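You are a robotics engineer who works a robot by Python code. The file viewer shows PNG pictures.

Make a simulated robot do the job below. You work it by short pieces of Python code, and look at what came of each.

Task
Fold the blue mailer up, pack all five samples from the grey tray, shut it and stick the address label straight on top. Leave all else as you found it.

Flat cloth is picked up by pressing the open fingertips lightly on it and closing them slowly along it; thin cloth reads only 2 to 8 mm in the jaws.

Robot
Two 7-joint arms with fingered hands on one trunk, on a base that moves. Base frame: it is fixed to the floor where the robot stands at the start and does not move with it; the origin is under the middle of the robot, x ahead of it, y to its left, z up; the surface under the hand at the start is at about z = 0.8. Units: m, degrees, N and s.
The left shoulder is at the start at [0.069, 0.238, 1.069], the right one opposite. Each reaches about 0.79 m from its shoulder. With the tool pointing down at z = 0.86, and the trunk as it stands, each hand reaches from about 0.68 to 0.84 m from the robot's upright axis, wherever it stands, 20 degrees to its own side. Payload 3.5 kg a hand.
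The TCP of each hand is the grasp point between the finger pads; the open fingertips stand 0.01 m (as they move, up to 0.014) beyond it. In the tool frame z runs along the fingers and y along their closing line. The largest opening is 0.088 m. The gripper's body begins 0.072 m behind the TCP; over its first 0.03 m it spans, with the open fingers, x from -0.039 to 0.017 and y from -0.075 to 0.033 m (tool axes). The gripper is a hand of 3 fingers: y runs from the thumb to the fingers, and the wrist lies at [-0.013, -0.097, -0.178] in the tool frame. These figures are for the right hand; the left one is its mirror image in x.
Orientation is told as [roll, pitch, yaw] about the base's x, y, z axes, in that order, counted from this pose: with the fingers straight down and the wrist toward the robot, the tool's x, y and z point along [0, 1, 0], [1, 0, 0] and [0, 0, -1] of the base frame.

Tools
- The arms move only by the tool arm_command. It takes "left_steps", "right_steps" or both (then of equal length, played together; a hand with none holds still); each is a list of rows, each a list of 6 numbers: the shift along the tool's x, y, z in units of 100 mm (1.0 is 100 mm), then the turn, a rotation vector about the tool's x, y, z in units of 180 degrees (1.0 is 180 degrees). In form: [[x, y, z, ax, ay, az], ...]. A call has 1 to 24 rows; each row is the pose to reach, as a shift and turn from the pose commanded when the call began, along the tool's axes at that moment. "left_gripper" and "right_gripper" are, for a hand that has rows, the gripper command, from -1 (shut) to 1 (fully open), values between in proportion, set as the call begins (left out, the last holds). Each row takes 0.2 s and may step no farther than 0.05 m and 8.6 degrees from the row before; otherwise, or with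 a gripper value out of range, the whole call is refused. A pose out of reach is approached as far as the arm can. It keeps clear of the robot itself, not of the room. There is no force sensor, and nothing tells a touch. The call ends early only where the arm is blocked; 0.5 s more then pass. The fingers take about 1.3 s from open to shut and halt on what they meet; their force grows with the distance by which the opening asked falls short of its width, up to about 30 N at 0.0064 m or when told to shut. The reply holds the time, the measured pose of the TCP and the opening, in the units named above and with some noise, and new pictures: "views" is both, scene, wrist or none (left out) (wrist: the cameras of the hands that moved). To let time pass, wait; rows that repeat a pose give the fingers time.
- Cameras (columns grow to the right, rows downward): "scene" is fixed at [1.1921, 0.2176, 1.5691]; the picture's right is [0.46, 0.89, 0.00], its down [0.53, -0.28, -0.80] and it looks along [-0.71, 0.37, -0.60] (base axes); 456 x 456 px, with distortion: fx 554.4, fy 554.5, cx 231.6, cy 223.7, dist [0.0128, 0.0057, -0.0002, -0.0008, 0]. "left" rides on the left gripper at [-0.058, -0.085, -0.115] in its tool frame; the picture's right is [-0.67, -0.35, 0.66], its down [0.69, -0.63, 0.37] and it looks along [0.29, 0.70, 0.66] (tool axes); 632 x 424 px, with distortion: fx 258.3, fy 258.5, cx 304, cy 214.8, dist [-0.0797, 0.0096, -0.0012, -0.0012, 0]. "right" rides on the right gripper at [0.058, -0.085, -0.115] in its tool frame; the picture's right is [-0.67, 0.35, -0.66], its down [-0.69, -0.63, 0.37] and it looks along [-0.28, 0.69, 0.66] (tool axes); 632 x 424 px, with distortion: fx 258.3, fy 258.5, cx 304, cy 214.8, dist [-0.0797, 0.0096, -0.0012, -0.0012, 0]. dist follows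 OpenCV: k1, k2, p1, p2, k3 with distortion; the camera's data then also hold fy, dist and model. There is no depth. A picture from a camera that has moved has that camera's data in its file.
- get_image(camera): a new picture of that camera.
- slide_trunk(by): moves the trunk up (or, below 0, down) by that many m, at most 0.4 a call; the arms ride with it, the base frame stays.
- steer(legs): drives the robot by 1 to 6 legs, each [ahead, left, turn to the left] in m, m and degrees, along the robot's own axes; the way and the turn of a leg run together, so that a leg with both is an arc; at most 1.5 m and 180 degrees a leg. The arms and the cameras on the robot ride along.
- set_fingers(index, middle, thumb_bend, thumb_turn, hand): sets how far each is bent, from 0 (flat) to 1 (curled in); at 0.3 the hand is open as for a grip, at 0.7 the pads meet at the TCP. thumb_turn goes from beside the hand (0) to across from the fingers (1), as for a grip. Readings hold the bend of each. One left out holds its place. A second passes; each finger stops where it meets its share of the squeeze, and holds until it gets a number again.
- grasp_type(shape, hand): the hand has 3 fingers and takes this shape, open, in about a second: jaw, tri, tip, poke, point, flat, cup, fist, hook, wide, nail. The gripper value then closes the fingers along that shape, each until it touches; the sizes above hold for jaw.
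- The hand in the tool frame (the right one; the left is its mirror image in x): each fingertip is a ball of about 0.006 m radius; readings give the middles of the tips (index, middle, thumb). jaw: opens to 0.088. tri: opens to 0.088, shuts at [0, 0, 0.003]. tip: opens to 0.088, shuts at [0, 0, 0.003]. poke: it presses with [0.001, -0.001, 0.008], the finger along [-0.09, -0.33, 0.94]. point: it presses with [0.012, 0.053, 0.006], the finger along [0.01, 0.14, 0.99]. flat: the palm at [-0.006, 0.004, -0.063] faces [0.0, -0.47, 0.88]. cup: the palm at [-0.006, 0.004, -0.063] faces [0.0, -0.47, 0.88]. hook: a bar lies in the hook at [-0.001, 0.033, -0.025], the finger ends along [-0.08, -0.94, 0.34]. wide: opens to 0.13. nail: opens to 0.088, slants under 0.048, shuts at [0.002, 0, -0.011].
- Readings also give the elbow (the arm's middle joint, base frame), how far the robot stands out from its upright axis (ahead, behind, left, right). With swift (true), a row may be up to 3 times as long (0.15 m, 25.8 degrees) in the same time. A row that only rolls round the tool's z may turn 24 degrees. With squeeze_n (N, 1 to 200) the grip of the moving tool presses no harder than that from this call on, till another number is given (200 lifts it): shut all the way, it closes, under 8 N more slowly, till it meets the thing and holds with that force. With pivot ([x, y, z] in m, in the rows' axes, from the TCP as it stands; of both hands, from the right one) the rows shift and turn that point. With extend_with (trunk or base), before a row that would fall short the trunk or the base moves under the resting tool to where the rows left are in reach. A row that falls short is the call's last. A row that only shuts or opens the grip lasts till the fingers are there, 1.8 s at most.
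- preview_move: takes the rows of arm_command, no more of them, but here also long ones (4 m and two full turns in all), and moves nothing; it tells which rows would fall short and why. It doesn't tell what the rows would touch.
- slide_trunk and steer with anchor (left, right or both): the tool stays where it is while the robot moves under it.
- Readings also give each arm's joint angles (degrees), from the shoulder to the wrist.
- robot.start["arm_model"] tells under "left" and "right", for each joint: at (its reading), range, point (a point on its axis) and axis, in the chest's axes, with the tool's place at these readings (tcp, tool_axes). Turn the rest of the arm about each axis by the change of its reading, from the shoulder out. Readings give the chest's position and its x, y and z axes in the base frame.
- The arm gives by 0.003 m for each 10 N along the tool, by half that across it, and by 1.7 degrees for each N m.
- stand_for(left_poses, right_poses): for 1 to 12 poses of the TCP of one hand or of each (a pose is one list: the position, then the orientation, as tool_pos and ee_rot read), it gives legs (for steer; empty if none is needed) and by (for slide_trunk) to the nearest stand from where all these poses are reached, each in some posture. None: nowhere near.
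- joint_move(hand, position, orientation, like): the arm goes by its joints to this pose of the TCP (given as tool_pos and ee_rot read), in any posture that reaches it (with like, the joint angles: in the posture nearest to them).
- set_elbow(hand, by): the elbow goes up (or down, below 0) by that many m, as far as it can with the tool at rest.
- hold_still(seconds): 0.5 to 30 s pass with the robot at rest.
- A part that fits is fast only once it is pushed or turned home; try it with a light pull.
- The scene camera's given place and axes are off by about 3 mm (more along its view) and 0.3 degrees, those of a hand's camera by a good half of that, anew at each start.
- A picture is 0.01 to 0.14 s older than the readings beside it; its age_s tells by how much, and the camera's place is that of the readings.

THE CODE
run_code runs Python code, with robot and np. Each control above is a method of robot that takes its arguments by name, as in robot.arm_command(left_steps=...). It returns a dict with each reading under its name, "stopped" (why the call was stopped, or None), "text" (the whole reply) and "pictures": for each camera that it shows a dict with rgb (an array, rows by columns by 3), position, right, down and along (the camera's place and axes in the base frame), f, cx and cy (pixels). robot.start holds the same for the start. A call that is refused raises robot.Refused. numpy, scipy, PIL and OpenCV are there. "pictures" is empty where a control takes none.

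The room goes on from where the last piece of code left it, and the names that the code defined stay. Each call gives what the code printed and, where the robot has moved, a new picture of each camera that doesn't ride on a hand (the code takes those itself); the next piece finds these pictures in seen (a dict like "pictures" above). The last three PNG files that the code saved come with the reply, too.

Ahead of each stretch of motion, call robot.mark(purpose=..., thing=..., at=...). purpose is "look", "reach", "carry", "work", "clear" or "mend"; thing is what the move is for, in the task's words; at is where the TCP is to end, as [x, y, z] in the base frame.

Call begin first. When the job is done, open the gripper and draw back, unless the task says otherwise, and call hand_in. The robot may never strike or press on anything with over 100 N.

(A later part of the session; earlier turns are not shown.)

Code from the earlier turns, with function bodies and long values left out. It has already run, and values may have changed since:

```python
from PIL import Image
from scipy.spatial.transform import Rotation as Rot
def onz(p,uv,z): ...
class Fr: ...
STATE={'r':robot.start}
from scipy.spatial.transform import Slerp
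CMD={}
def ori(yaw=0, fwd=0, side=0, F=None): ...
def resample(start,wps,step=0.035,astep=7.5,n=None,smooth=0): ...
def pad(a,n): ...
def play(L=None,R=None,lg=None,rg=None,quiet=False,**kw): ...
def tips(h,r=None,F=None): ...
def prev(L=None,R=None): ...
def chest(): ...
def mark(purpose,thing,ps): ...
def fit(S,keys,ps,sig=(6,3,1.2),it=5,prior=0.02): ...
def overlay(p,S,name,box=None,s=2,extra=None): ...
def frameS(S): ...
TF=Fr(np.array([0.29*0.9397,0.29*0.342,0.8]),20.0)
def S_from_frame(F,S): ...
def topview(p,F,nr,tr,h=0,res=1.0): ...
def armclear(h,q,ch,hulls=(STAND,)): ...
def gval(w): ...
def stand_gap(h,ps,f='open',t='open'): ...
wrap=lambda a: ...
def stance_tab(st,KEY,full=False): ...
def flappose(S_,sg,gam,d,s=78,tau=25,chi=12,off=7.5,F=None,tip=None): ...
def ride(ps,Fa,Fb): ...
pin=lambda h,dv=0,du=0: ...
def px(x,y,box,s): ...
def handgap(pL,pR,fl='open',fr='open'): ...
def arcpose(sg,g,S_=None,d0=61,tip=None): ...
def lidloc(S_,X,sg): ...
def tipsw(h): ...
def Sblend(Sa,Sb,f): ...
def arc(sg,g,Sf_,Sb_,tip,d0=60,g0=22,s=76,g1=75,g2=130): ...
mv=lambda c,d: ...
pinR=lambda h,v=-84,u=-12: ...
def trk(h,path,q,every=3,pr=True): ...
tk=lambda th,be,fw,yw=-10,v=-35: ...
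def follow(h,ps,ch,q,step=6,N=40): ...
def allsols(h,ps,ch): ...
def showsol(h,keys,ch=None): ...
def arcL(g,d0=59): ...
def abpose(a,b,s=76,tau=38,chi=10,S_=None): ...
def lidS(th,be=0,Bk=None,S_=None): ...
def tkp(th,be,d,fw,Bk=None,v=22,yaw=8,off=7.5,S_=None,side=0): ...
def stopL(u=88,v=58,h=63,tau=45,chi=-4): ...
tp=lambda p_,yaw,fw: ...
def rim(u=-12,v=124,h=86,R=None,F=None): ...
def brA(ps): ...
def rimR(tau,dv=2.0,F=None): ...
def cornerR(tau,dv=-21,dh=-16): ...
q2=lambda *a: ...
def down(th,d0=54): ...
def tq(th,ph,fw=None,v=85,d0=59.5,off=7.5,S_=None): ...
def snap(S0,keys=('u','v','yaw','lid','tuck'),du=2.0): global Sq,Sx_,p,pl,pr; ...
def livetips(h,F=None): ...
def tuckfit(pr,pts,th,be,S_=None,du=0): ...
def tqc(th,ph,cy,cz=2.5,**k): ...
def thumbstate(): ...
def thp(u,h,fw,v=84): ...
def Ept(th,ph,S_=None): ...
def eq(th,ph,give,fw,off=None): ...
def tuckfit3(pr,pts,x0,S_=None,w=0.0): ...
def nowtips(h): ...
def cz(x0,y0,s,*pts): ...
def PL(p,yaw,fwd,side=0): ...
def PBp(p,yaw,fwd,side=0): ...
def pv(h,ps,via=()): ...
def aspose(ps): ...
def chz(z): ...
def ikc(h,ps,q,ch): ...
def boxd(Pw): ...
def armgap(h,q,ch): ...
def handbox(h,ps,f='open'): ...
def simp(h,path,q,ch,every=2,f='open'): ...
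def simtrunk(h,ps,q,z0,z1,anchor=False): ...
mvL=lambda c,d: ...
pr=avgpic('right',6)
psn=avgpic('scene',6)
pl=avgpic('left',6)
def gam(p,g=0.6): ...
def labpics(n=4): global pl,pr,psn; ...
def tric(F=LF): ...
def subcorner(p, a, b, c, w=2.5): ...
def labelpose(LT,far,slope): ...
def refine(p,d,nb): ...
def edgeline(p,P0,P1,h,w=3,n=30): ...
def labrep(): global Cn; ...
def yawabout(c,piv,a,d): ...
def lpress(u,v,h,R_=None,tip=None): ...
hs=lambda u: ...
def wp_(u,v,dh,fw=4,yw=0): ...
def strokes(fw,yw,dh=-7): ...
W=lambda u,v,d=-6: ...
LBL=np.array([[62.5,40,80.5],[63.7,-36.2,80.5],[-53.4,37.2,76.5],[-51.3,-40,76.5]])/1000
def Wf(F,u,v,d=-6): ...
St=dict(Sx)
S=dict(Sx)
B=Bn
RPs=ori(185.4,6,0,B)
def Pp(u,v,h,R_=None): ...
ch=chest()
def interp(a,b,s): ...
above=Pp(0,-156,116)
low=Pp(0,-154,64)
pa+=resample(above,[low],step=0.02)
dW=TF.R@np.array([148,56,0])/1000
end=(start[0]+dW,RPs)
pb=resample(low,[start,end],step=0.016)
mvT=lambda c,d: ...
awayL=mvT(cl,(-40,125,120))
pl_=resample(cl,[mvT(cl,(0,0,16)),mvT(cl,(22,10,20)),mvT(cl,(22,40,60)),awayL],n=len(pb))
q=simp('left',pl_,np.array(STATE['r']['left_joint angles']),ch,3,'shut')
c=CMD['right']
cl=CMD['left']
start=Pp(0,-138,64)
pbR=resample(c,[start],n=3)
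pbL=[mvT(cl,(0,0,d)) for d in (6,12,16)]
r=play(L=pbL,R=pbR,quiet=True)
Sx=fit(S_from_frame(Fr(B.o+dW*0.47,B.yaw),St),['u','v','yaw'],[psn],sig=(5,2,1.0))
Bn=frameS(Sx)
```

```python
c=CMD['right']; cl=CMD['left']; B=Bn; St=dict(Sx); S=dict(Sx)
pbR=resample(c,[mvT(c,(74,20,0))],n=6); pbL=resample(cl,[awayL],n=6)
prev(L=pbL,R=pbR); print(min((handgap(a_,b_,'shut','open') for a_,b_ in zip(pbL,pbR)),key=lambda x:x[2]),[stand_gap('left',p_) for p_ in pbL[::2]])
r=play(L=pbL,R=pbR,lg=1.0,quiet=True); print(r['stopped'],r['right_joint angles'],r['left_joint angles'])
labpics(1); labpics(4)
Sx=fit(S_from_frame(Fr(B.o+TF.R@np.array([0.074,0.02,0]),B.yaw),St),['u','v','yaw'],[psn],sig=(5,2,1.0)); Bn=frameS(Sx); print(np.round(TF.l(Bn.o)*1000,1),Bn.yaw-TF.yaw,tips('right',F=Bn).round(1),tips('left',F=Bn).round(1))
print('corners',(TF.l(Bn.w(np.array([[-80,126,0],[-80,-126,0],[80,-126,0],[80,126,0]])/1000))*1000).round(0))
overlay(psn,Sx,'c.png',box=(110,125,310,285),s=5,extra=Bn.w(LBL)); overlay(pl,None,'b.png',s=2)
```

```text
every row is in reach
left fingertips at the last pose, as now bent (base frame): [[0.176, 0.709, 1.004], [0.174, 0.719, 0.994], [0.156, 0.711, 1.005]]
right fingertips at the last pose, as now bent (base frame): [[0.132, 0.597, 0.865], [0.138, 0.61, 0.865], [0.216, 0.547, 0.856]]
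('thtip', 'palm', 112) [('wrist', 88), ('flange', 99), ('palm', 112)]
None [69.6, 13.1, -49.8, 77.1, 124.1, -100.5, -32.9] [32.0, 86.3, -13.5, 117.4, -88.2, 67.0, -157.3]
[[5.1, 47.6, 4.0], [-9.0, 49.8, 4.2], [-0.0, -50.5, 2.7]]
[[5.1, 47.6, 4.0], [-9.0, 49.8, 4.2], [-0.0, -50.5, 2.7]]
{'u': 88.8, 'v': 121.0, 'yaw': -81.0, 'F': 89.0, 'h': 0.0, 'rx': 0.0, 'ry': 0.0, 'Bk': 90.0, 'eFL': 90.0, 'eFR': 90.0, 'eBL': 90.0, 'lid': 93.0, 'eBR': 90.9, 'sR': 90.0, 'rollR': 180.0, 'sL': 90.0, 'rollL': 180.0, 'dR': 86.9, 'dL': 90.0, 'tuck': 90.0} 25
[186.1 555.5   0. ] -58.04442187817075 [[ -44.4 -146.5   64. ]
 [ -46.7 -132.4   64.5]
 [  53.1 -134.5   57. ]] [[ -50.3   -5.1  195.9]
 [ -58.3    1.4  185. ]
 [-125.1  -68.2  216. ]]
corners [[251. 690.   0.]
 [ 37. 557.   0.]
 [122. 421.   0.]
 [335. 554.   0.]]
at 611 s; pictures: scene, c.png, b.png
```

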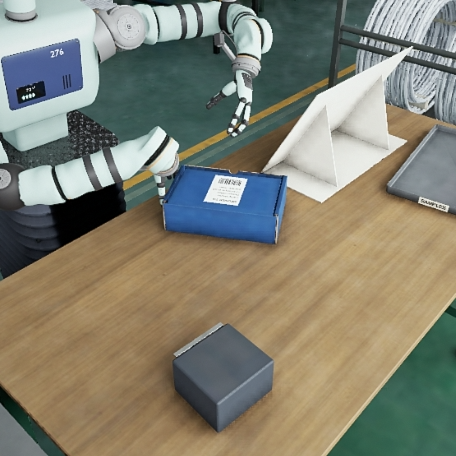

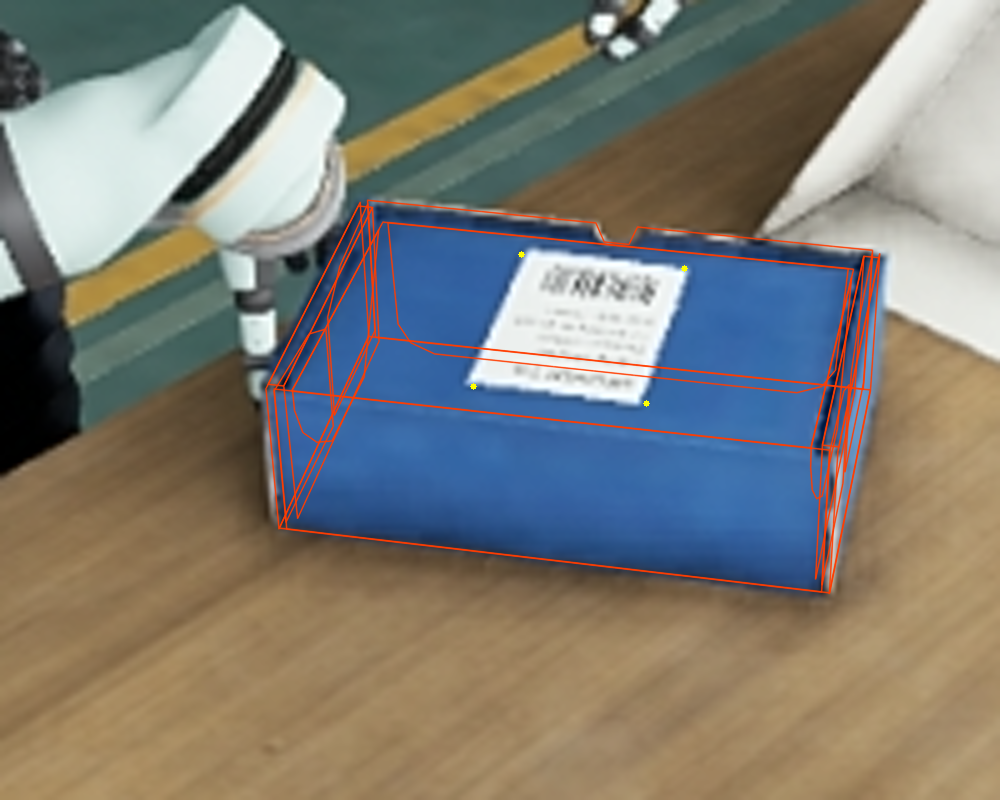

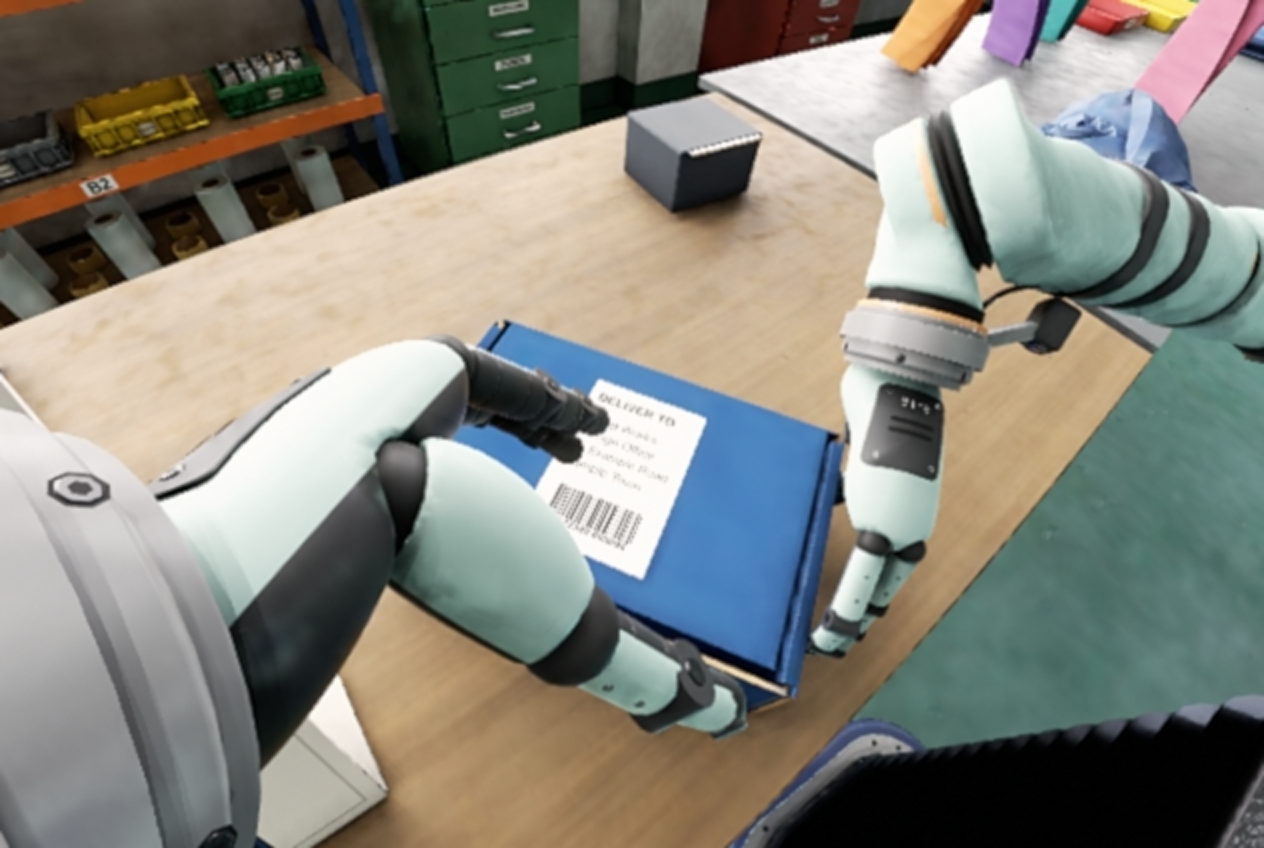

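```python
B=Bn; St=dict(Sx); S=dict(Sx)
s0=dict(zip(['NL','NR','FR','FL'],cz(110,125,5,(688,266),(529,248),(467,384),(640,403))))
l0={k:np.array(v) for k,v in zip(['FL','FR','NR','NL'],q2((600,379),(706,418),(643,579),(520,525)))}
s_=refine(psn,s0,{'FL':(('FR',.7),('NL',.7)),'FR':(('FL',.7),('NR',.7)),'NL':(('NR',.7),('FL',.7)),'NR':(('NL',.7),('FR',.7))})
l_=refine(pl,l0,{'FR':(('FL',.8),('NR',.8)),'NR':(('NL',.35),('FR',.8))}); l_['FL']=l0['FL']; r_={}
Cn=tric(B); print('NL',(B.l(onz(psn,s_['NL'],0.8765))*1000).round(1))
def lineyaw(p_,P0,P1,h,w=2.5):
    E=edgeline(p_,P0,P1,h,w=w); m=E[:,:2].mean(0); U,s,V=np.linalg.svd(E[:,:2]-m); a=np.degrees(np.arctan2(V[0][1],V[0][0])); return round((a+45)%90-45,2),m.round(1),round(s[1]/np.sqrt(len(E)),2)
FLb,FRb,NRb=[B.l(Cn[k])*1000 for k in ('FL','FR','NR')]
print('left cam: label far',lineyaw(pl,FLb+(FRb-FLb)*.1,FLb+(FRb-FLb)*.9,79.6),'lid back',lineyaw(pl,(83,-105,79.5),(83,105,79.5),79.5,4))
print('scene: label far',lineyaw(psn,FLb+(FRb-FLb)*.1,FLb+(FRb-FLb)*.9,79.6),'lid back',lineyaw(psn,(82,-105,79.5),(82,105,79.5),79.5))
a=NRb-FRb; print('right edge',np.degrees(np.arctan2(-a[1],-a[0])).round(2))
Image.fromarray(np.hstack([topview(pl,B,(-100,100),(-140,140),78.5,0.45),topview(psn,B,(-100,100),(-140,140),78.5,0.45)])).save('a.png')
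```

```text
NR [-56.5 -37.7  76.7] [array([-0., -0.]), array([-0., -0.])]
FR [ 58.3 -40.1  78.6] [array([0.1, 0. ]), array([0.2, 0. ])]
FL [60.4 36.1 77.7] [array([-0.3,  0. ]), array([-0.5, -0.1])]
NL [-53.   39.6  76.5]
left cam: label far (np.float64(-1.11), array([58.2, -2.3]), np.float64(0.19)) lid back (np.float64(-0.59), array([81.6, -0.1]), np.float64(0.12))
scene: label far (np.float64(-2.02), array([60.9, -1.7]), np.float64(0.66)) lid back (np.float64(-0.69), array([85.6,  0.5]), np.float64(1.23))
right edge -1.21
at 611 s; pictures: a.png
```

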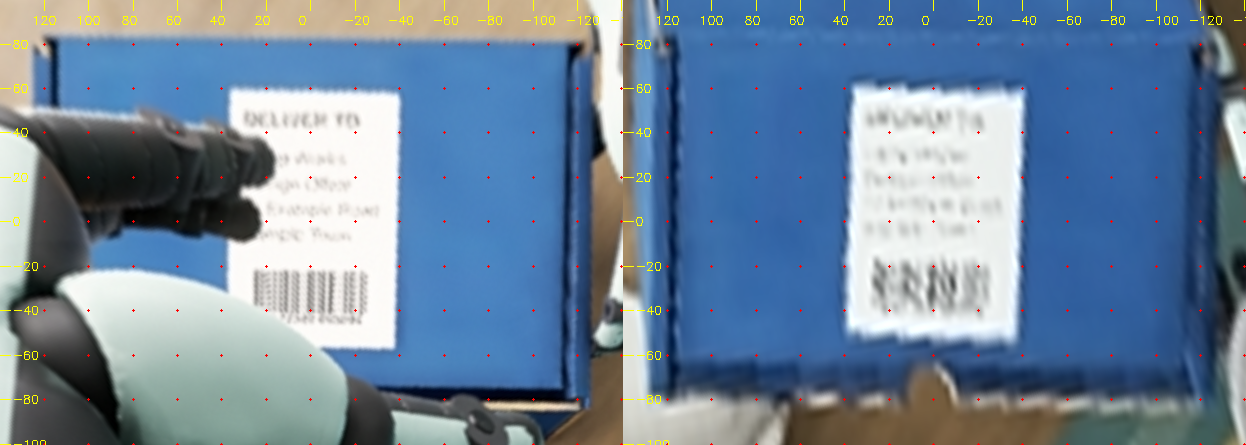

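```python
hs=lambda u:76.8+(u+52)*0.022
RD=ori(180,0,0,B); TD=np.array([0,0,0.005])
def Dp(u,v,d): return (B.w(np.array([u,v,hs(u)+6+d])/1000)-RD@TD,RD)
c=CMD['right']; cl=CMD['left']; ch=chest()
pa=resample(c,[mv(c,(0,-10,8)),mv(c,(0,-13,50)),Dp(-8,-110,36),Dp(-15,-27,16)],step=0.022)
awayL2=mvT(cl,(-75,15,45)); pL=resample(cl,[awayL2],n=len(pa)-4)
spots=[(-15,-27),(19,-27),(19,-1),(-15,-1),(-15,24),(19,24)]
q=simp('right',pa+[Dp(u,v,-6) for u,v in spots],np.array(STATE['r']['right_joint angles']),ch,2,'open')
q=simp('left',pL,np.array(STATE['r']['left_joint angles']),ch,2,'open')
prev(L=pL,R=pa+[Dp(u,v,-6) for u,v in spots]); print(min((handgap(awayL2,Dp(u,v,12),'open','open') for u,v in spots),key=lambda x:x[2]),min((handgap(a_,b_) for a_,b_ in zip(pad(list(pL),len(pa)),pa)),key=lambda x:x[2]),[handbox('right',p_)[1] for p_ in pa])
```

```text
0 [70, 15, -50, 80, 126, -101, -30]  (81, 147, [[236, -383, 192], [116, -127, 246], [79, -130, 206]]) ('midtip', 10)
  2 [75, 16, -49, 81, 129, -102, -26]  (118, 170, [[240, -373, 215], [112, -125, 284], [75, -127, 243]]) ('thtip', 28)
  4 [82, 10, -50, 71, 125, -102, -24]  (133, 196, [[213, -346, 241], [89, -94, 302], [55, -94, 258]]) ('midtip', 35)
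  6 [86, 3, -49, 53, 125, -102, -33]  (123, 203, [[174, -325, 256], [85, -54, 292], [52, -54, 248]]) ('midtip', 25)
  8 [99, -11, -44, 15, 126, -103, -54]  (114, 194, [[90, -301, 304], [82, -15, 283], [49, -15, 239]]) ('midtip', 16)
  9 [98, -13, -45, 11, 125, -100, -58] FAIL (92, 172, [[82, -302, 298], [82, -17, 261], [49, -17, 217]]) ('midtip', -6)
  10 [97, -10, -45, 11, 127, -103, -59] FAIL (93, 173, [[99, -302, 298], [116, -18, 262], [83, -17, 218]]) ('midtip', -6)
  11 [98, -7, -64, 17, 142, -96, -60] FAIL (96, 176, [[112, -303, 297], [114, -18, 265], [81, -15, 221]]) ('midtip', -6)
  12 [100, -9, -76, 17, 154, -91, -61] FAIL (95, 175, [[95, -302, 300], [82, -17, 264], [49, -15, 220]]) ('midtip', -6)
  13 [101, -9, -76, 17, 152, -89, -62] FAIL (97, 177, [[95, -302, 301], [81, -17, 266], [48, -12, 222]]) ('midtip', -6)
  14 [95, -9, -40, 17, 118, -98, -59] FAIL (98, 178, [[108, -304, 292], [112, -18, 267], [80, -13, 223]]) ('midtip', -6)
  0 [28, 89, -10, 119, -85, 66, -158]  (219, 271, [[-501, -100, 319], [-236, 6, 355], [-198, 1, 316]]) ('midtip', 108)
  2 [13, 94, 6, 123, -79, 64, -158]  (244, 289, [[-523, -122, 344], [-257, -16, 373], [-219, -21, 334]]) ('midtip', 126)
  4 [-2, 92, 26, 127, -81, 70, -157]  (270, 307, [[-541, -141, 335], [-278, -39, 391], [-240, -44, 352]]) ('midtip', 147)
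right hand would fall short: row 12, 13, 14, 15 (row 12: the arm is stretched; short by 0.028 m and 0.0 degrees; no clear posture reaches the last pose from here; it does with the base 0.071 m ahead and 0.071 to the left; with extend_with the robot looks for a place from which the rows are in reach)
left fingertips at the last pose, as now bent (base frame): [[0.14, 0.701, 1.04], [0.137, 0.712, 1.03], [0.042, 0.698, 1.06]]
right fingertips at the last pose, as now bent (base frame): [[0.246, 0.717, 0.879], [0.253, 0.73, 0.879], [0.326, 0.661, 0.881]]
('midtip', 'idx', 79) ('idxtip', 'mid', 70) [10, 18, 28, 33, 35, 30, 25, 20, 16]
at 613 s; pictures: scene
```

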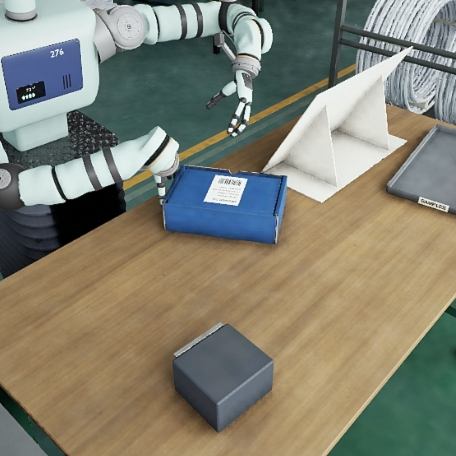

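```python
from scipy.optimize import minimize
gu,gv=np.meshgrid(np.linspace(-58,58,25),np.linspace(-38,38,17)); GP=np.c_[gu.ravel(),gv.ravel()]
def tipoffs(yw,op):
    y=np.array([np.cos(np.radians(yw)),np.sin(np.radians(yw))]); x=np.array([-y[1],y[0]]); hw=op/2+6.3
    return np.array([5*x+hw*y,-9*x+hw*y,-hw*y])
def cover(yw,op,Pts):
    T=(Pts.reshape(-1,1,2)+tipoffs(yw,op)).reshape(-1,2); d=np.linalg.norm(GP[:,None]-T,axis=2).min(1)
    out=np.maximum(np.abs(T)-[51,31],0).sum(); return (d**6).mean()**(1/6)+out*2,d.max(),out
rng=np.random.default_rng(0); best={}
for yw in (90,115):
    for op in (16,24,32,44):
        b=None
        for k in range(6):
            x0=rng.uniform([-40,-10],[40,10],(6,2)).ravel(); s=minimize(lambda x:cover(yw,op,x)[0],x0,method='Powell',options=dict(maxiter=15,xtol=0.5,ftol=1e-3))
            if b is None or s.fun<b.fun: b=s
        best[yw,op]=b.x.reshape(-1,2); print(yw,op,np.round(cover(yw,op,b.x),1),np.round(b.x.reshape(-1,2)).tolist())
for yw in (90,115,135):
    RD=ori(yw,0,0,B); pa=resample(c,[mv(c,(0,-10,8)),mv(c,(0,-16,50)),Dp(-40,0,16)],step=0.03,astep=8.2)
    q=simp('right',pa+[Dp(-40,10,-6),Dp(45,10,-6)],np.array(STATE['r']['right_joint angles']),ch,99,'open'); prev(L=pL,R=pa+[Dp(-40,10,-6),Dp(45,10,-6)])
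```

```text
90 16 [13.6 21.1  0. ] [[41.0, -15.0], [3.0, -16.0], [35.0, 11.0], [-46.0, 9.0], [-38.0, -17.0], [-8.0, 12.0]]
90 24 [13.5 23.8  0. ] [[-46.0, 1.0], [42.0, -12.0], [10.0, -12.0], [38.0, 9.0], [-26.0, -13.0], [-9.0, 10.0]]
90 32 [13.7 23.1  0. ] [[38.0, 9.0], [-46.0, 9.0], [-9.0, 9.0], [-39.0, -9.0], [42.0, -9.0], [5.0, -9.0]]
90 44 [18.9 28.9  0. ] [[-5.0, -3.0], [38.0, -3.0], [-46.0, -3.0], [13.0, 3.0], [-24.0, 3.0], [42.0, 3.0]]
115 16 [13.4 24.6  0. ] [[-40.0, -18.0], [45.0, 10.0], [35.0, -18.0], [-35.0, 14.0], [6.0, 14.0], [-4.0, -18.0]]
115 24 [14.6 27.9  0. ] [[-39.0, -14.0], [33.0, -13.0], [-3.0, -12.0], [43.0, 9.0], [-34.0, 10.0], [6.0, 10.0]]
115 32 [16.5 31.2  0. ] [[42.0, 7.0], [-37.0, -11.0], [41.0, -11.0], [-37.0, 6.0], [2.0, 7.0], [3.0, -11.0]]
115 44 [20.7 36.1  0. ] [[39.0, 2.0], [11.0, -5.0], [-35.0, 2.0], [-35.0, -5.0], [-7.0, 2.0], [39.0, -5.0]]
  0 [71, 15, -49, 81, 127, -101, -29]  (89, 151, [[238, -382, 195], [116, -129, 254], [79, -132, 214]]) ('thtip', 13)
  15 [82, 7, -58, 67, 66, -79, 59]  (93, 173, [[195, -338, 238], [58, -87, 262], [58, -54, 218]]) ('midtip', -5)
every row is in reach
left fingertips at the last pose, as now bent (base frame): [[0.14, 0.701, 1.04], [0.137, 0.712, 1.03], [0.042, 0.698, 1.06]]
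right fingertips at the last pose, as now bent (base frame): [[0.325, 0.706, 0.88], [0.337, 0.699, 0.88], [0.268, 0.625, 0.882]]
  0 [71, 15, -49, 81, 127, -101, -29]  (89, 151, [[238, -382, 195], [116, -129, 254], [79, -132, 214]]) ('thtip', 13)
  12 [82, 8, -54, 61, 81, -71, 21]  (93, 173, [[199, -340, 239], [97, -72, 262], [83, -42, 218]]) ('midtip', -5)
every row is in reach
left fingertips at the last pose, as now bent (base frame): [[0.14, 0.701, 1.04], [0.137, 0.712, 1.03], [0.042, 0.698, 1.06]]
right fingertips at the last pose, as now bent (base frame): [[0.305, 0.713, 0.88], [0.319, 0.712, 0.88], [0.288, 0.616, 0.882]]
  0 [71, 15, -49, 81, 127, -101, -29]  (90, 151, [[239, -382, 196], [116, -129, 255], [79, -132, 215]]) ('thtip', 13)
  9 [84, 4, -49, 48, 97, -75, -11]  (94, 173, [[182, -330, 246], [122, -50, 262], [99, -26, 218]]) ('midtip', -5)
every row is in reach
left fingertips at the last pose, as now bent (base frame): [[0.14, 0.701, 1.04], [0.137, 0.712, 1.03], [0.042, 0.698, 1.06]]
right fingertips at the last pose, as now bent (base frame): [[0.288, 0.712, 0.88], [0.302, 0.716, 0.88], [0.305, 0.615, 0.882]]
at 616 s; pictures: scene
```

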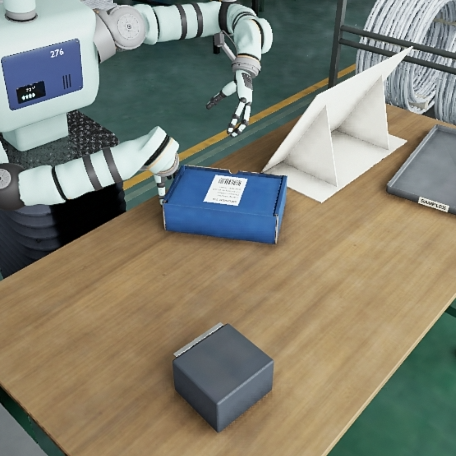

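```python
RD=ori(90,1.5,0,B); LBF=Fr(B.w(np.array([0.002,-0.0005,0])),B.yaw-1.2)
def Dp(u,v,d): return (LBF.w(np.array([u,v,hs(u+2)+6+d])/1000)-RD@TD,RD)
spots=[(-45,-11),(-44,11),(-16,-11),(-3,11),(16,-11),(40,11),(43,-11)]
c=CMD['right']; cl=CMD['left']
up1=mv(c,(0,-10,8)); up2=(mv(c,(0,-17,50))[0],interp(c[1],RD,0.12))
pa=resample(c,[up1,up2],n=3); pa+=resample(up2,[(Dp(-35,-40,32)[0],interp(c[1],RD,0.8)),Dp(*spots[0],13)],step=0.03,astep=8.2)
pa+=[Dp(*spots[0],d) for d in (8,1,-5.5,-5.5)]
pL=resample(cl,[awayL2],n=6)
prev(L=pL,R=pa); print([handbox('right',p_)[1] for p_ in pa],min((handgap(a_,b_) for a_,b_ in zip(pad(list(pL),len(pa)),pa)),key=lambda x:x[2]))
mark('work','address label',Dp(*spots[-1],-5.5))
r=play(L=pL,R=pa,rg=gval(26),quiet=True); print(r['stopped'],r['right_fingertips'],tips('right').round(1),((np.array(r['right_tool_pos'])-CMD['right'][0])@B.R*1000).round(1),r['right_joint angles'])
labpics(1); labpics(3)
LBL=np.array([[60.4,36.1,79],[58.3,-40.1,79],[-53.5,39,76.5],[-56.5,-37.7,76.7]])/1000
overlay(gam(pr,.75),None,'a.png',s=2,extra=B.w(LBL)); overlay(pl,None,'b.png',s=2,extra=B.w(LBL)); overlay(psn,S,'c.png',box=(110,105,310,265),s=5,extra=B.w(LBL))
```

```text
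every row is in reach
left fingertips at the last pose, as now bent (base frame): [[0.14, 0.701, 1.04], [0.137, 0.712, 1.03], [0.042, 0.698, 1.06]]
right fingertips at the last pose, as now bent (base frame): [[0.242, 0.744, 0.88], [0.255, 0.737, 0.88], [0.186, 0.663, 0.879]]
[9, 17, 32, 30, 31, 29, 28, 28, 29, 30, 32, 28, 21, 13, 8, 1, -5, -5] ('idxtip', 'cam', 26)
None [[0.0043, 0.0182, 0.0034], [-0.0092, 0.0178, 0.0034], [-0.0003, -0.0189, 0.0026]] [[-48.5   6.5  83.1]
 [-35.    6.   83.1]
 [-44.  -30.7  83.1]] [-1.1 -1.1  3.6] [80.5, -1.3, -58.9, 72.5, 59.5, -87.5, 72.8]
[[4.7, 17.7, 5.0], [-8.8, 18.2, 4.0], [-0.2, -17.8, 4.0]]
[[4.7, 17.7, 5.0], [-8.8, 18.2, 4.0], [-0.2, -17.8, 4.0]]
at 626 s; pictures: scene, a.png, b.png, c.png
```

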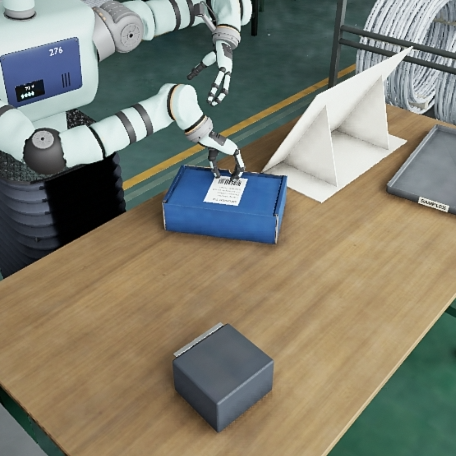

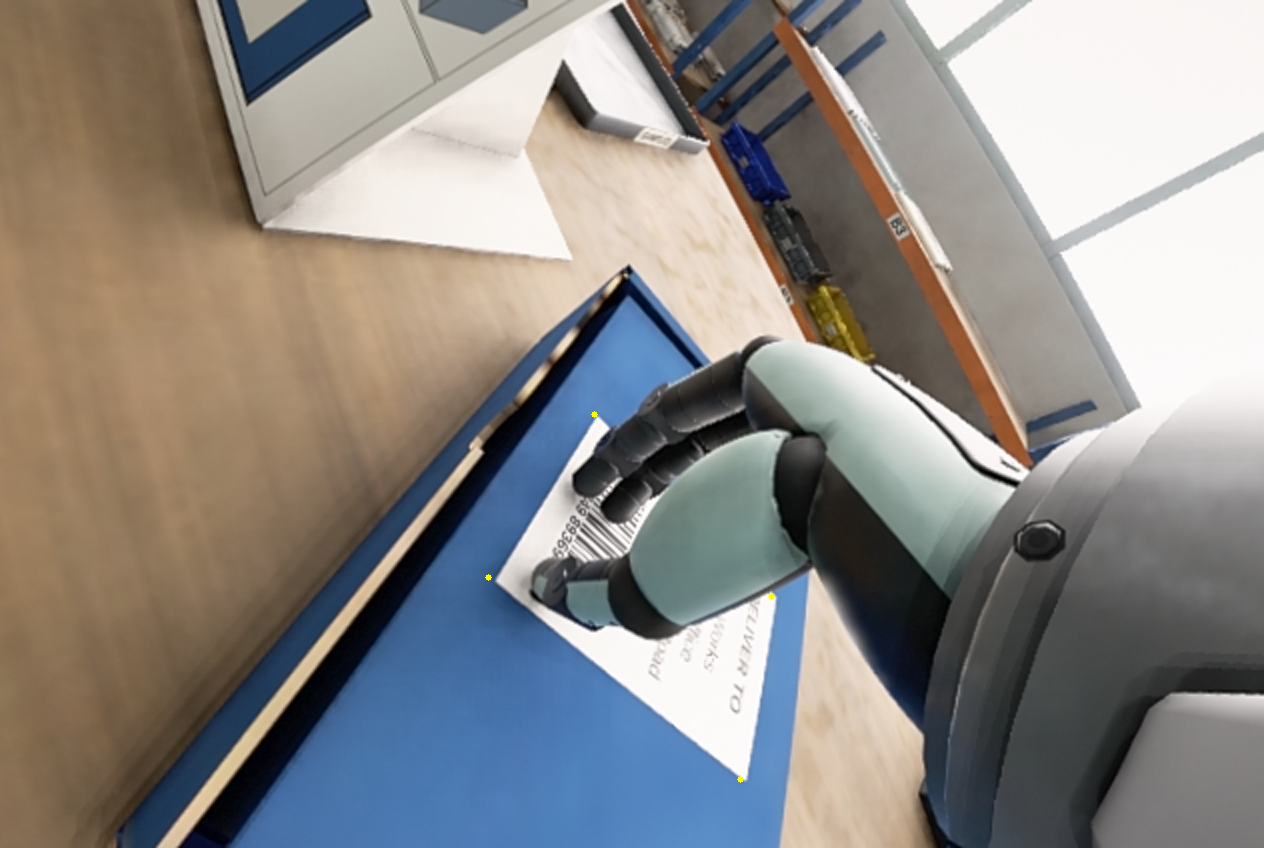

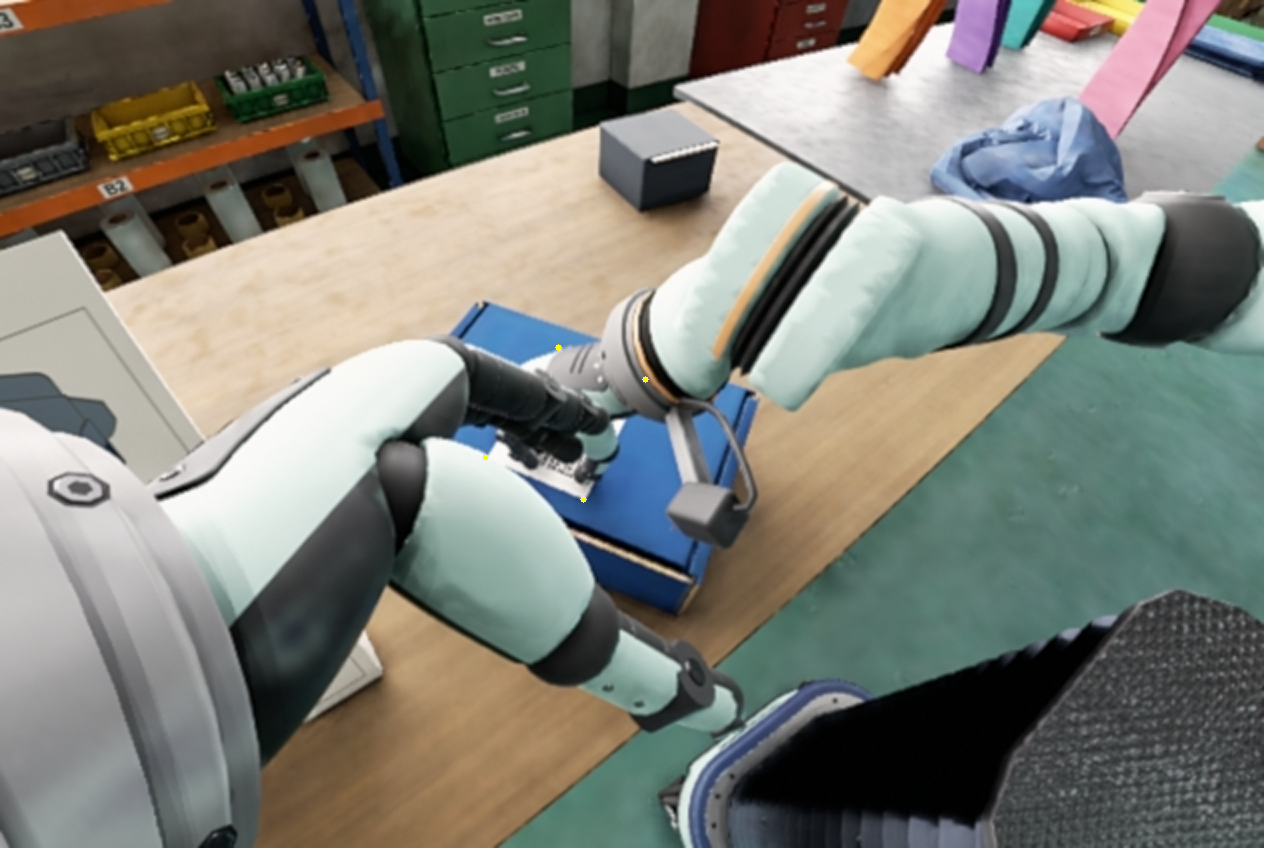

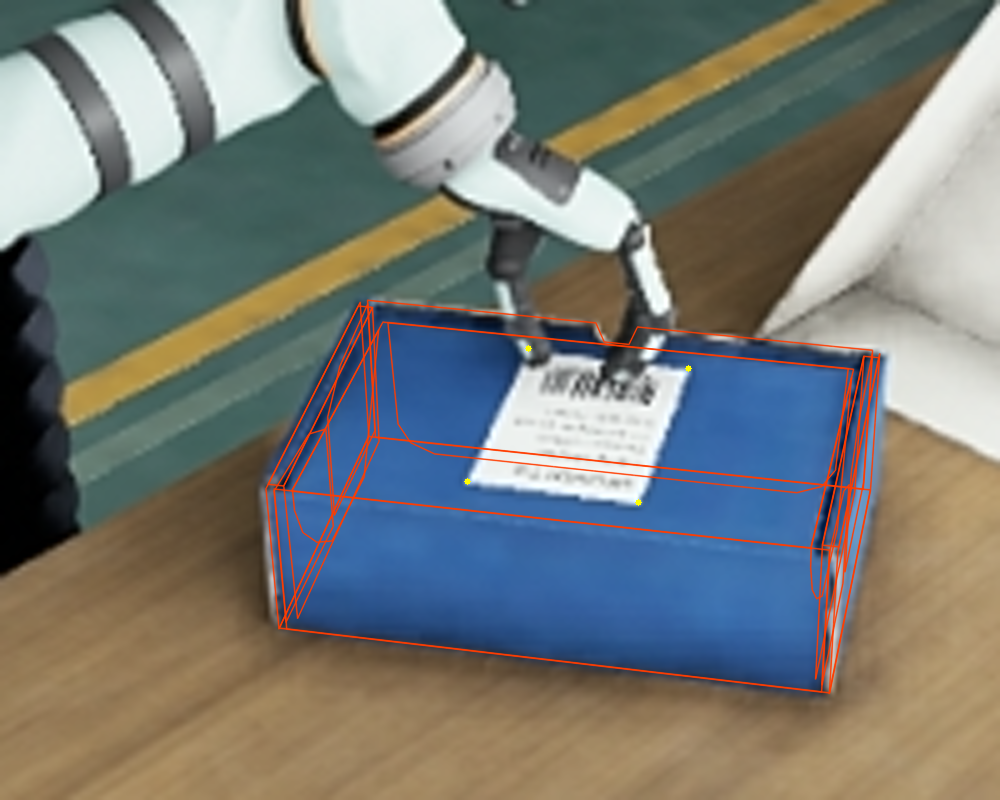

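```python
def dabs(i0,i1):
    P_=[]
    for a,b in zip(spots[i0:i1],spots[i0+1:i1+1]):
        P_+=[Dp(*a,3),Dp(*a,11),Dp((a[0]+b[0])/2,(a[1]+b[1])/2,14),Dp(*b,11),Dp(*b,3)]+[Dp(*b,-5.5)]*3
    return P_
pD1=dabs(0,3); prev(R=pD1); print(min((handgap(CMD['left'],p_) for p_ in pD1),key=lambda x:x[2]))
r=play(R=pD1,quiet=True); print(r['stopped'],tips('right').round(1),((np.array(r['right_tool_pos'])-CMD['right'][0])@B.R*1000).round(1),r['right_joint angles'])
labpics(1); labpics(3)
overlay(gam(pr,.75),None,'a.png',s=2,extra=B.w(LBL)); overlay(psn,S,'c.png',box=(110,105,310,265),s=5,extra=B.w(LBL))
```

```text
every row is in reach
right fingertips at the last pose, as now bent (base frame): [[0.27, 0.711, 0.879], [0.281, 0.702, 0.88], [0.251, 0.678, 0.88]]
('midtip', 'cam', 13)
None [[-5.1 27.9 84.3]
 [ 8.4 27.4 84.3]
 [ 0.8 -8.6 85.2]] [-0.1 -0.8  3.9] [85.3, 3.8, -62.5, 67.9, 64.7, -78.9, 67.0]
[[5.4, 17.9, 4.9], [-8.8, 17.6, 3.9], [0.1, -19.8, 2.9]]
[[5.4, 17.9, 4.9], [-8.8, 17.6, 3.9], [0.1, -19.8, 2.9]]
at 637 s; pictures: scene, a.png, c.png
```

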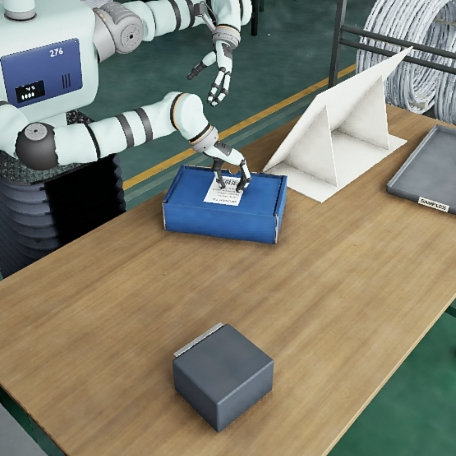

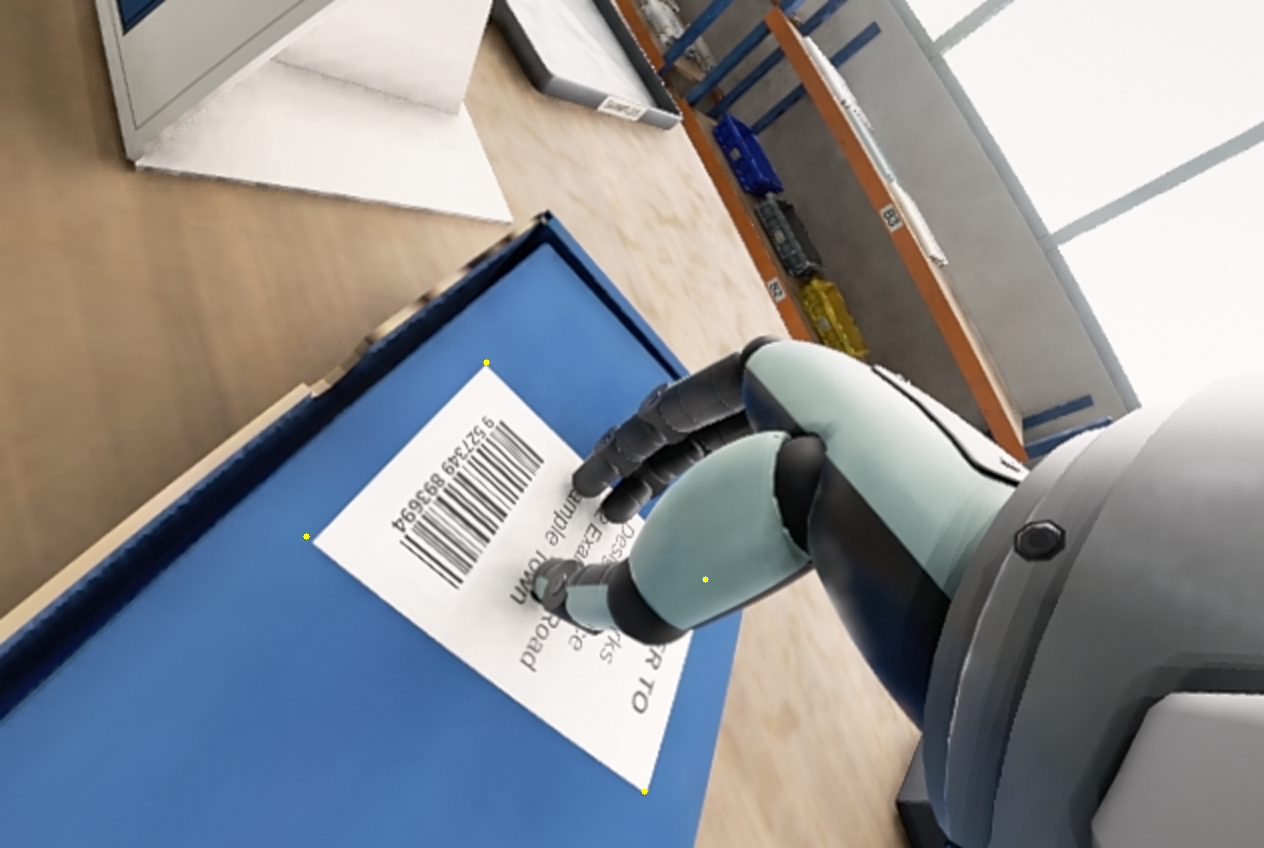

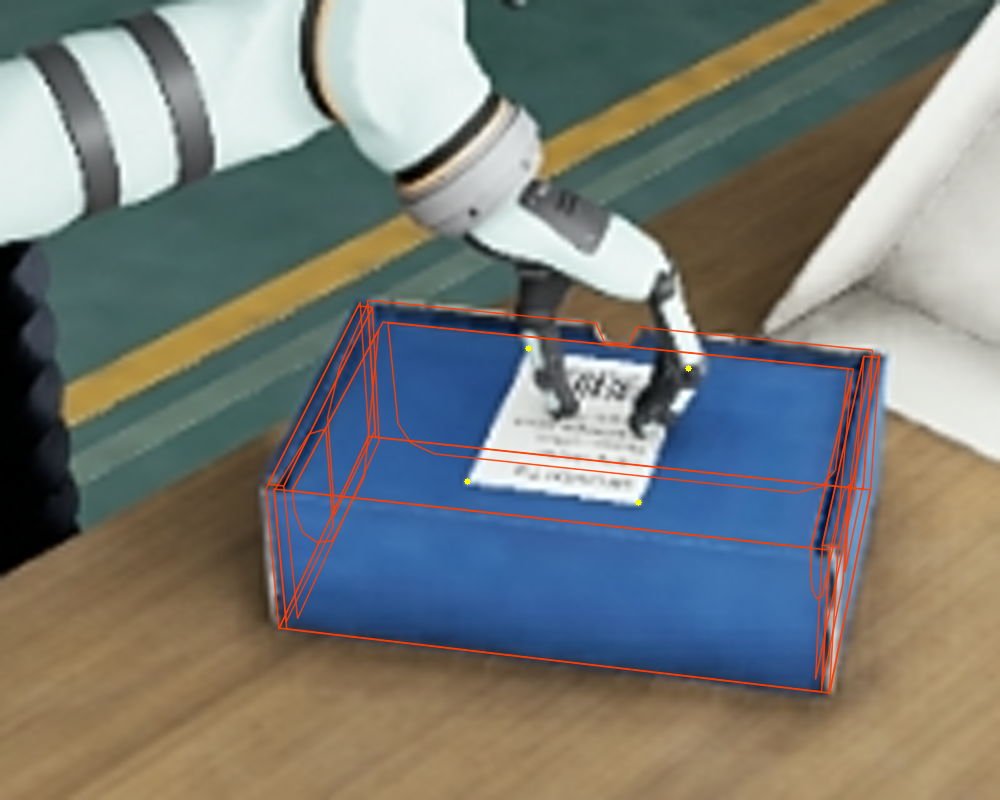

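```python
pD2=dabs(3,6); prev(R=pD2)
r=play(R=pD2,quiet=True); print(r['stopped'],tips('right').round(1),((np.array(r['right_tool_pos'])-CMD['right'][0])@B.R*1000).round(1),r['right_joint angles'])
labpics(1); labpics(3)
overlay(gam(pr,.75),None,'a.png',s=2,extra=B.w(LBL)); overlay(psn,S,'c.png',box=(110,105,310,265),s=5,extra=B.w(LBL))
c=CMD['right']; endR=mvT(c,(-95,-170,130))
pE=[mv(c,(0,0,9)),mv(c,(0,0,22))]; pE+=resample(pE[-1],[mvT(c,(-15,-30,65)),endR],step=0.04,smooth=1)
q=simp('right',pE,np.array(r['right_joint angles']),chest(),2,'open'); prev(R=pE); print(min((handgap(CMD['left'],p_) for p_ in pE),key=lambda x:x[2]))
```

```text
every row is in reach
right fingertips at the last pose, as now bent (base frame): [[0.292, 0.665, 0.88], [0.303, 0.656, 0.881], [0.273, 0.632, 0.88]]
None [[ 40.2   5.4  85.5]
 [ 53.7   5.   85.5]
 [ 44.6 -31.2  85.8]] [-0.4 -0.4  4.1] [82.0, 12.9, -61.9, 78.2, 66.6, -80.9, 67.2]
[[5.3, 18.1, 4.9], [-8.9, 17.9, 3.9], [-0.3, -18.1, 3.0]]
[[5.3, 18.1, 4.9], [-8.9, 17.9, 3.9], [-0.1, -19.5, 2.9]]
  0 [82, 13, -62, 77, 67, -80, 67]  (101, 181, [[220, -349, 243], [57, -114, 269], [57, -80, 226]]) ('midtip', 6)
  2 [84, 18, -59, 86, 73, -87, 70]  (141, 215, [[245, -359, 260], [70, -136, 310], [70, -101, 266]]) ('midtip', 47)
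  4 [83, 30, -56, 102, 81, -95, 77]  (182, 231, [[293, -393, 276], [101, -191, 347], [101, -157, 304]]) ('idxtip', 85)
  6 [82, 42, -52, 117, 89, -99, 81]  (229, 249, [[335, -442, 294], [135, -253, 376], [135, -219, 332]]) ('idxtip', 118)
  7 [81, 49, -50, 123, 93, -99, 81]  (257, 261, [[353, -471, 305], [151, -285, 390], [151, -250, 347]]) ('idxtip', 137)
every row is in reach
right fingertips at the last pose, as now bent (base frame): [[0.261, 0.472, 1.01], [0.272, 0.464, 1.011], [0.242, 0.44, 1.011]]
('idxtip', 'cam', 78)
at 649 s; pictures: scene, a.png, c.png
```

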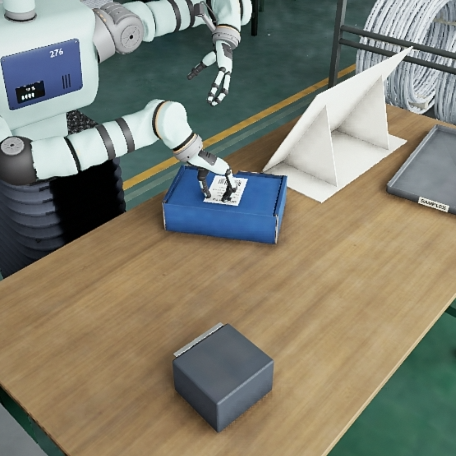

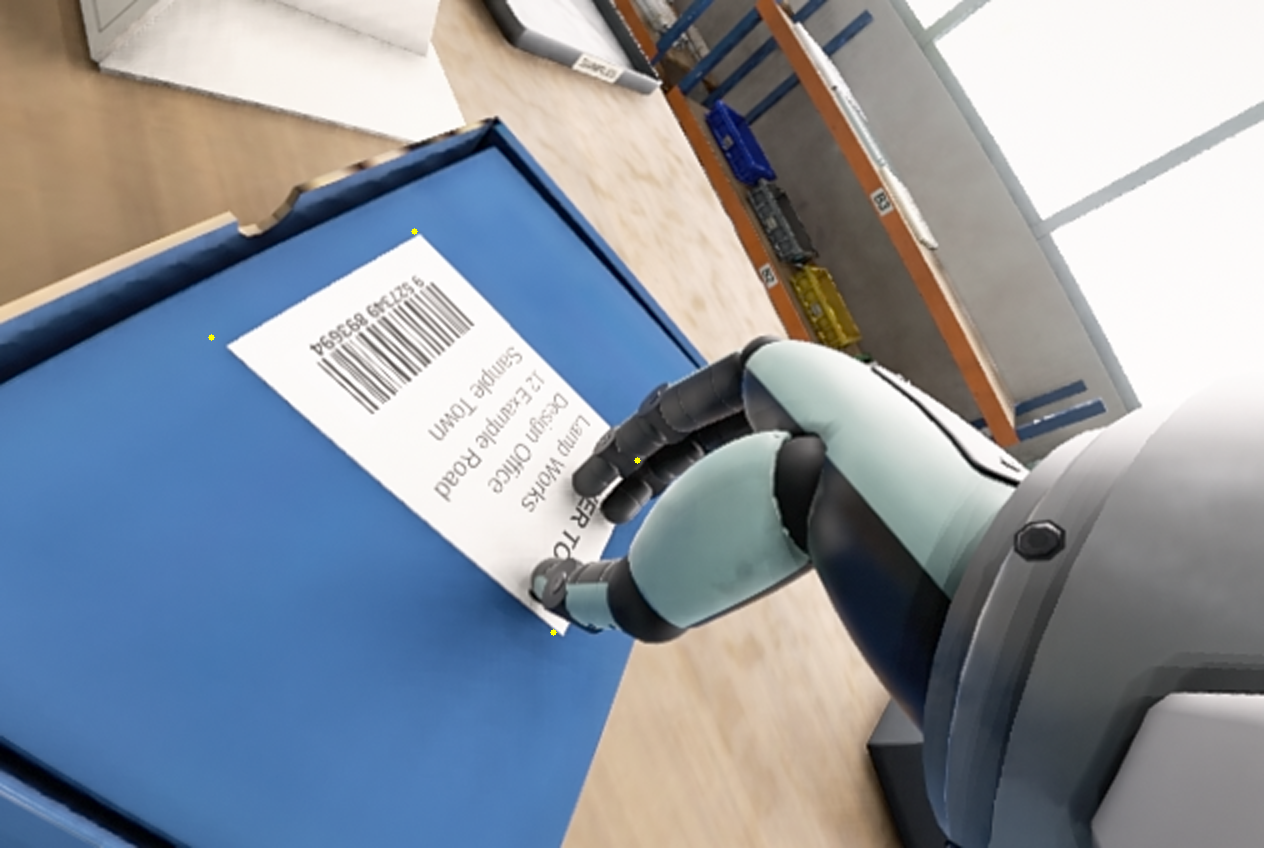

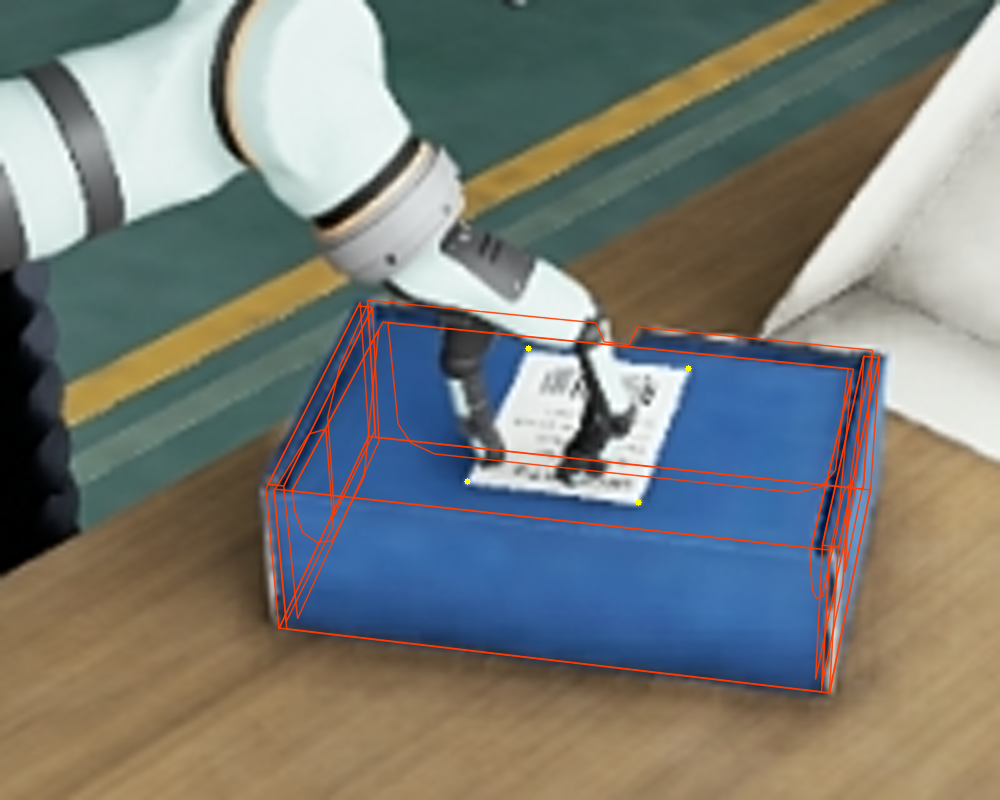

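```python
mark('clear','blue mailer',endR)
r=play(R=pE[:2],quiet=True); r=play(R=pE[2:],rg=1.0,quiet=True); print(r['stopped'],r['right_grip_width'],r['left_grip_width'],tips('right').round(),tips('left').round())
labpics(1); labpics(5)
overlay(gam(pr,.75),None,'a.png',s=2); overlay(pl,None,'b.png',s=2); overlay(psn,None,'c.png',s=2)
```

```text
None 0.0849 0.0811 [[ 133. -135.  211.]
 [ 148. -134.  210.]
 [ 138. -234.  209.]] [[-103.  -60.  241.]
 [-111.  -53.  230.]
 [-177. -123.  261.]]
[[5.2, 49.1, 2.7], [-8.4, 49.5, 3.7], [-0.5, -50.6, 2.1]]
[[5.2, 49.1, 2.7], [-8.4, 49.5, 3.7], [-0.5, -50.6, 2.1]]
at 658 s; pictures: scene, a.png, b.png, c.png
```

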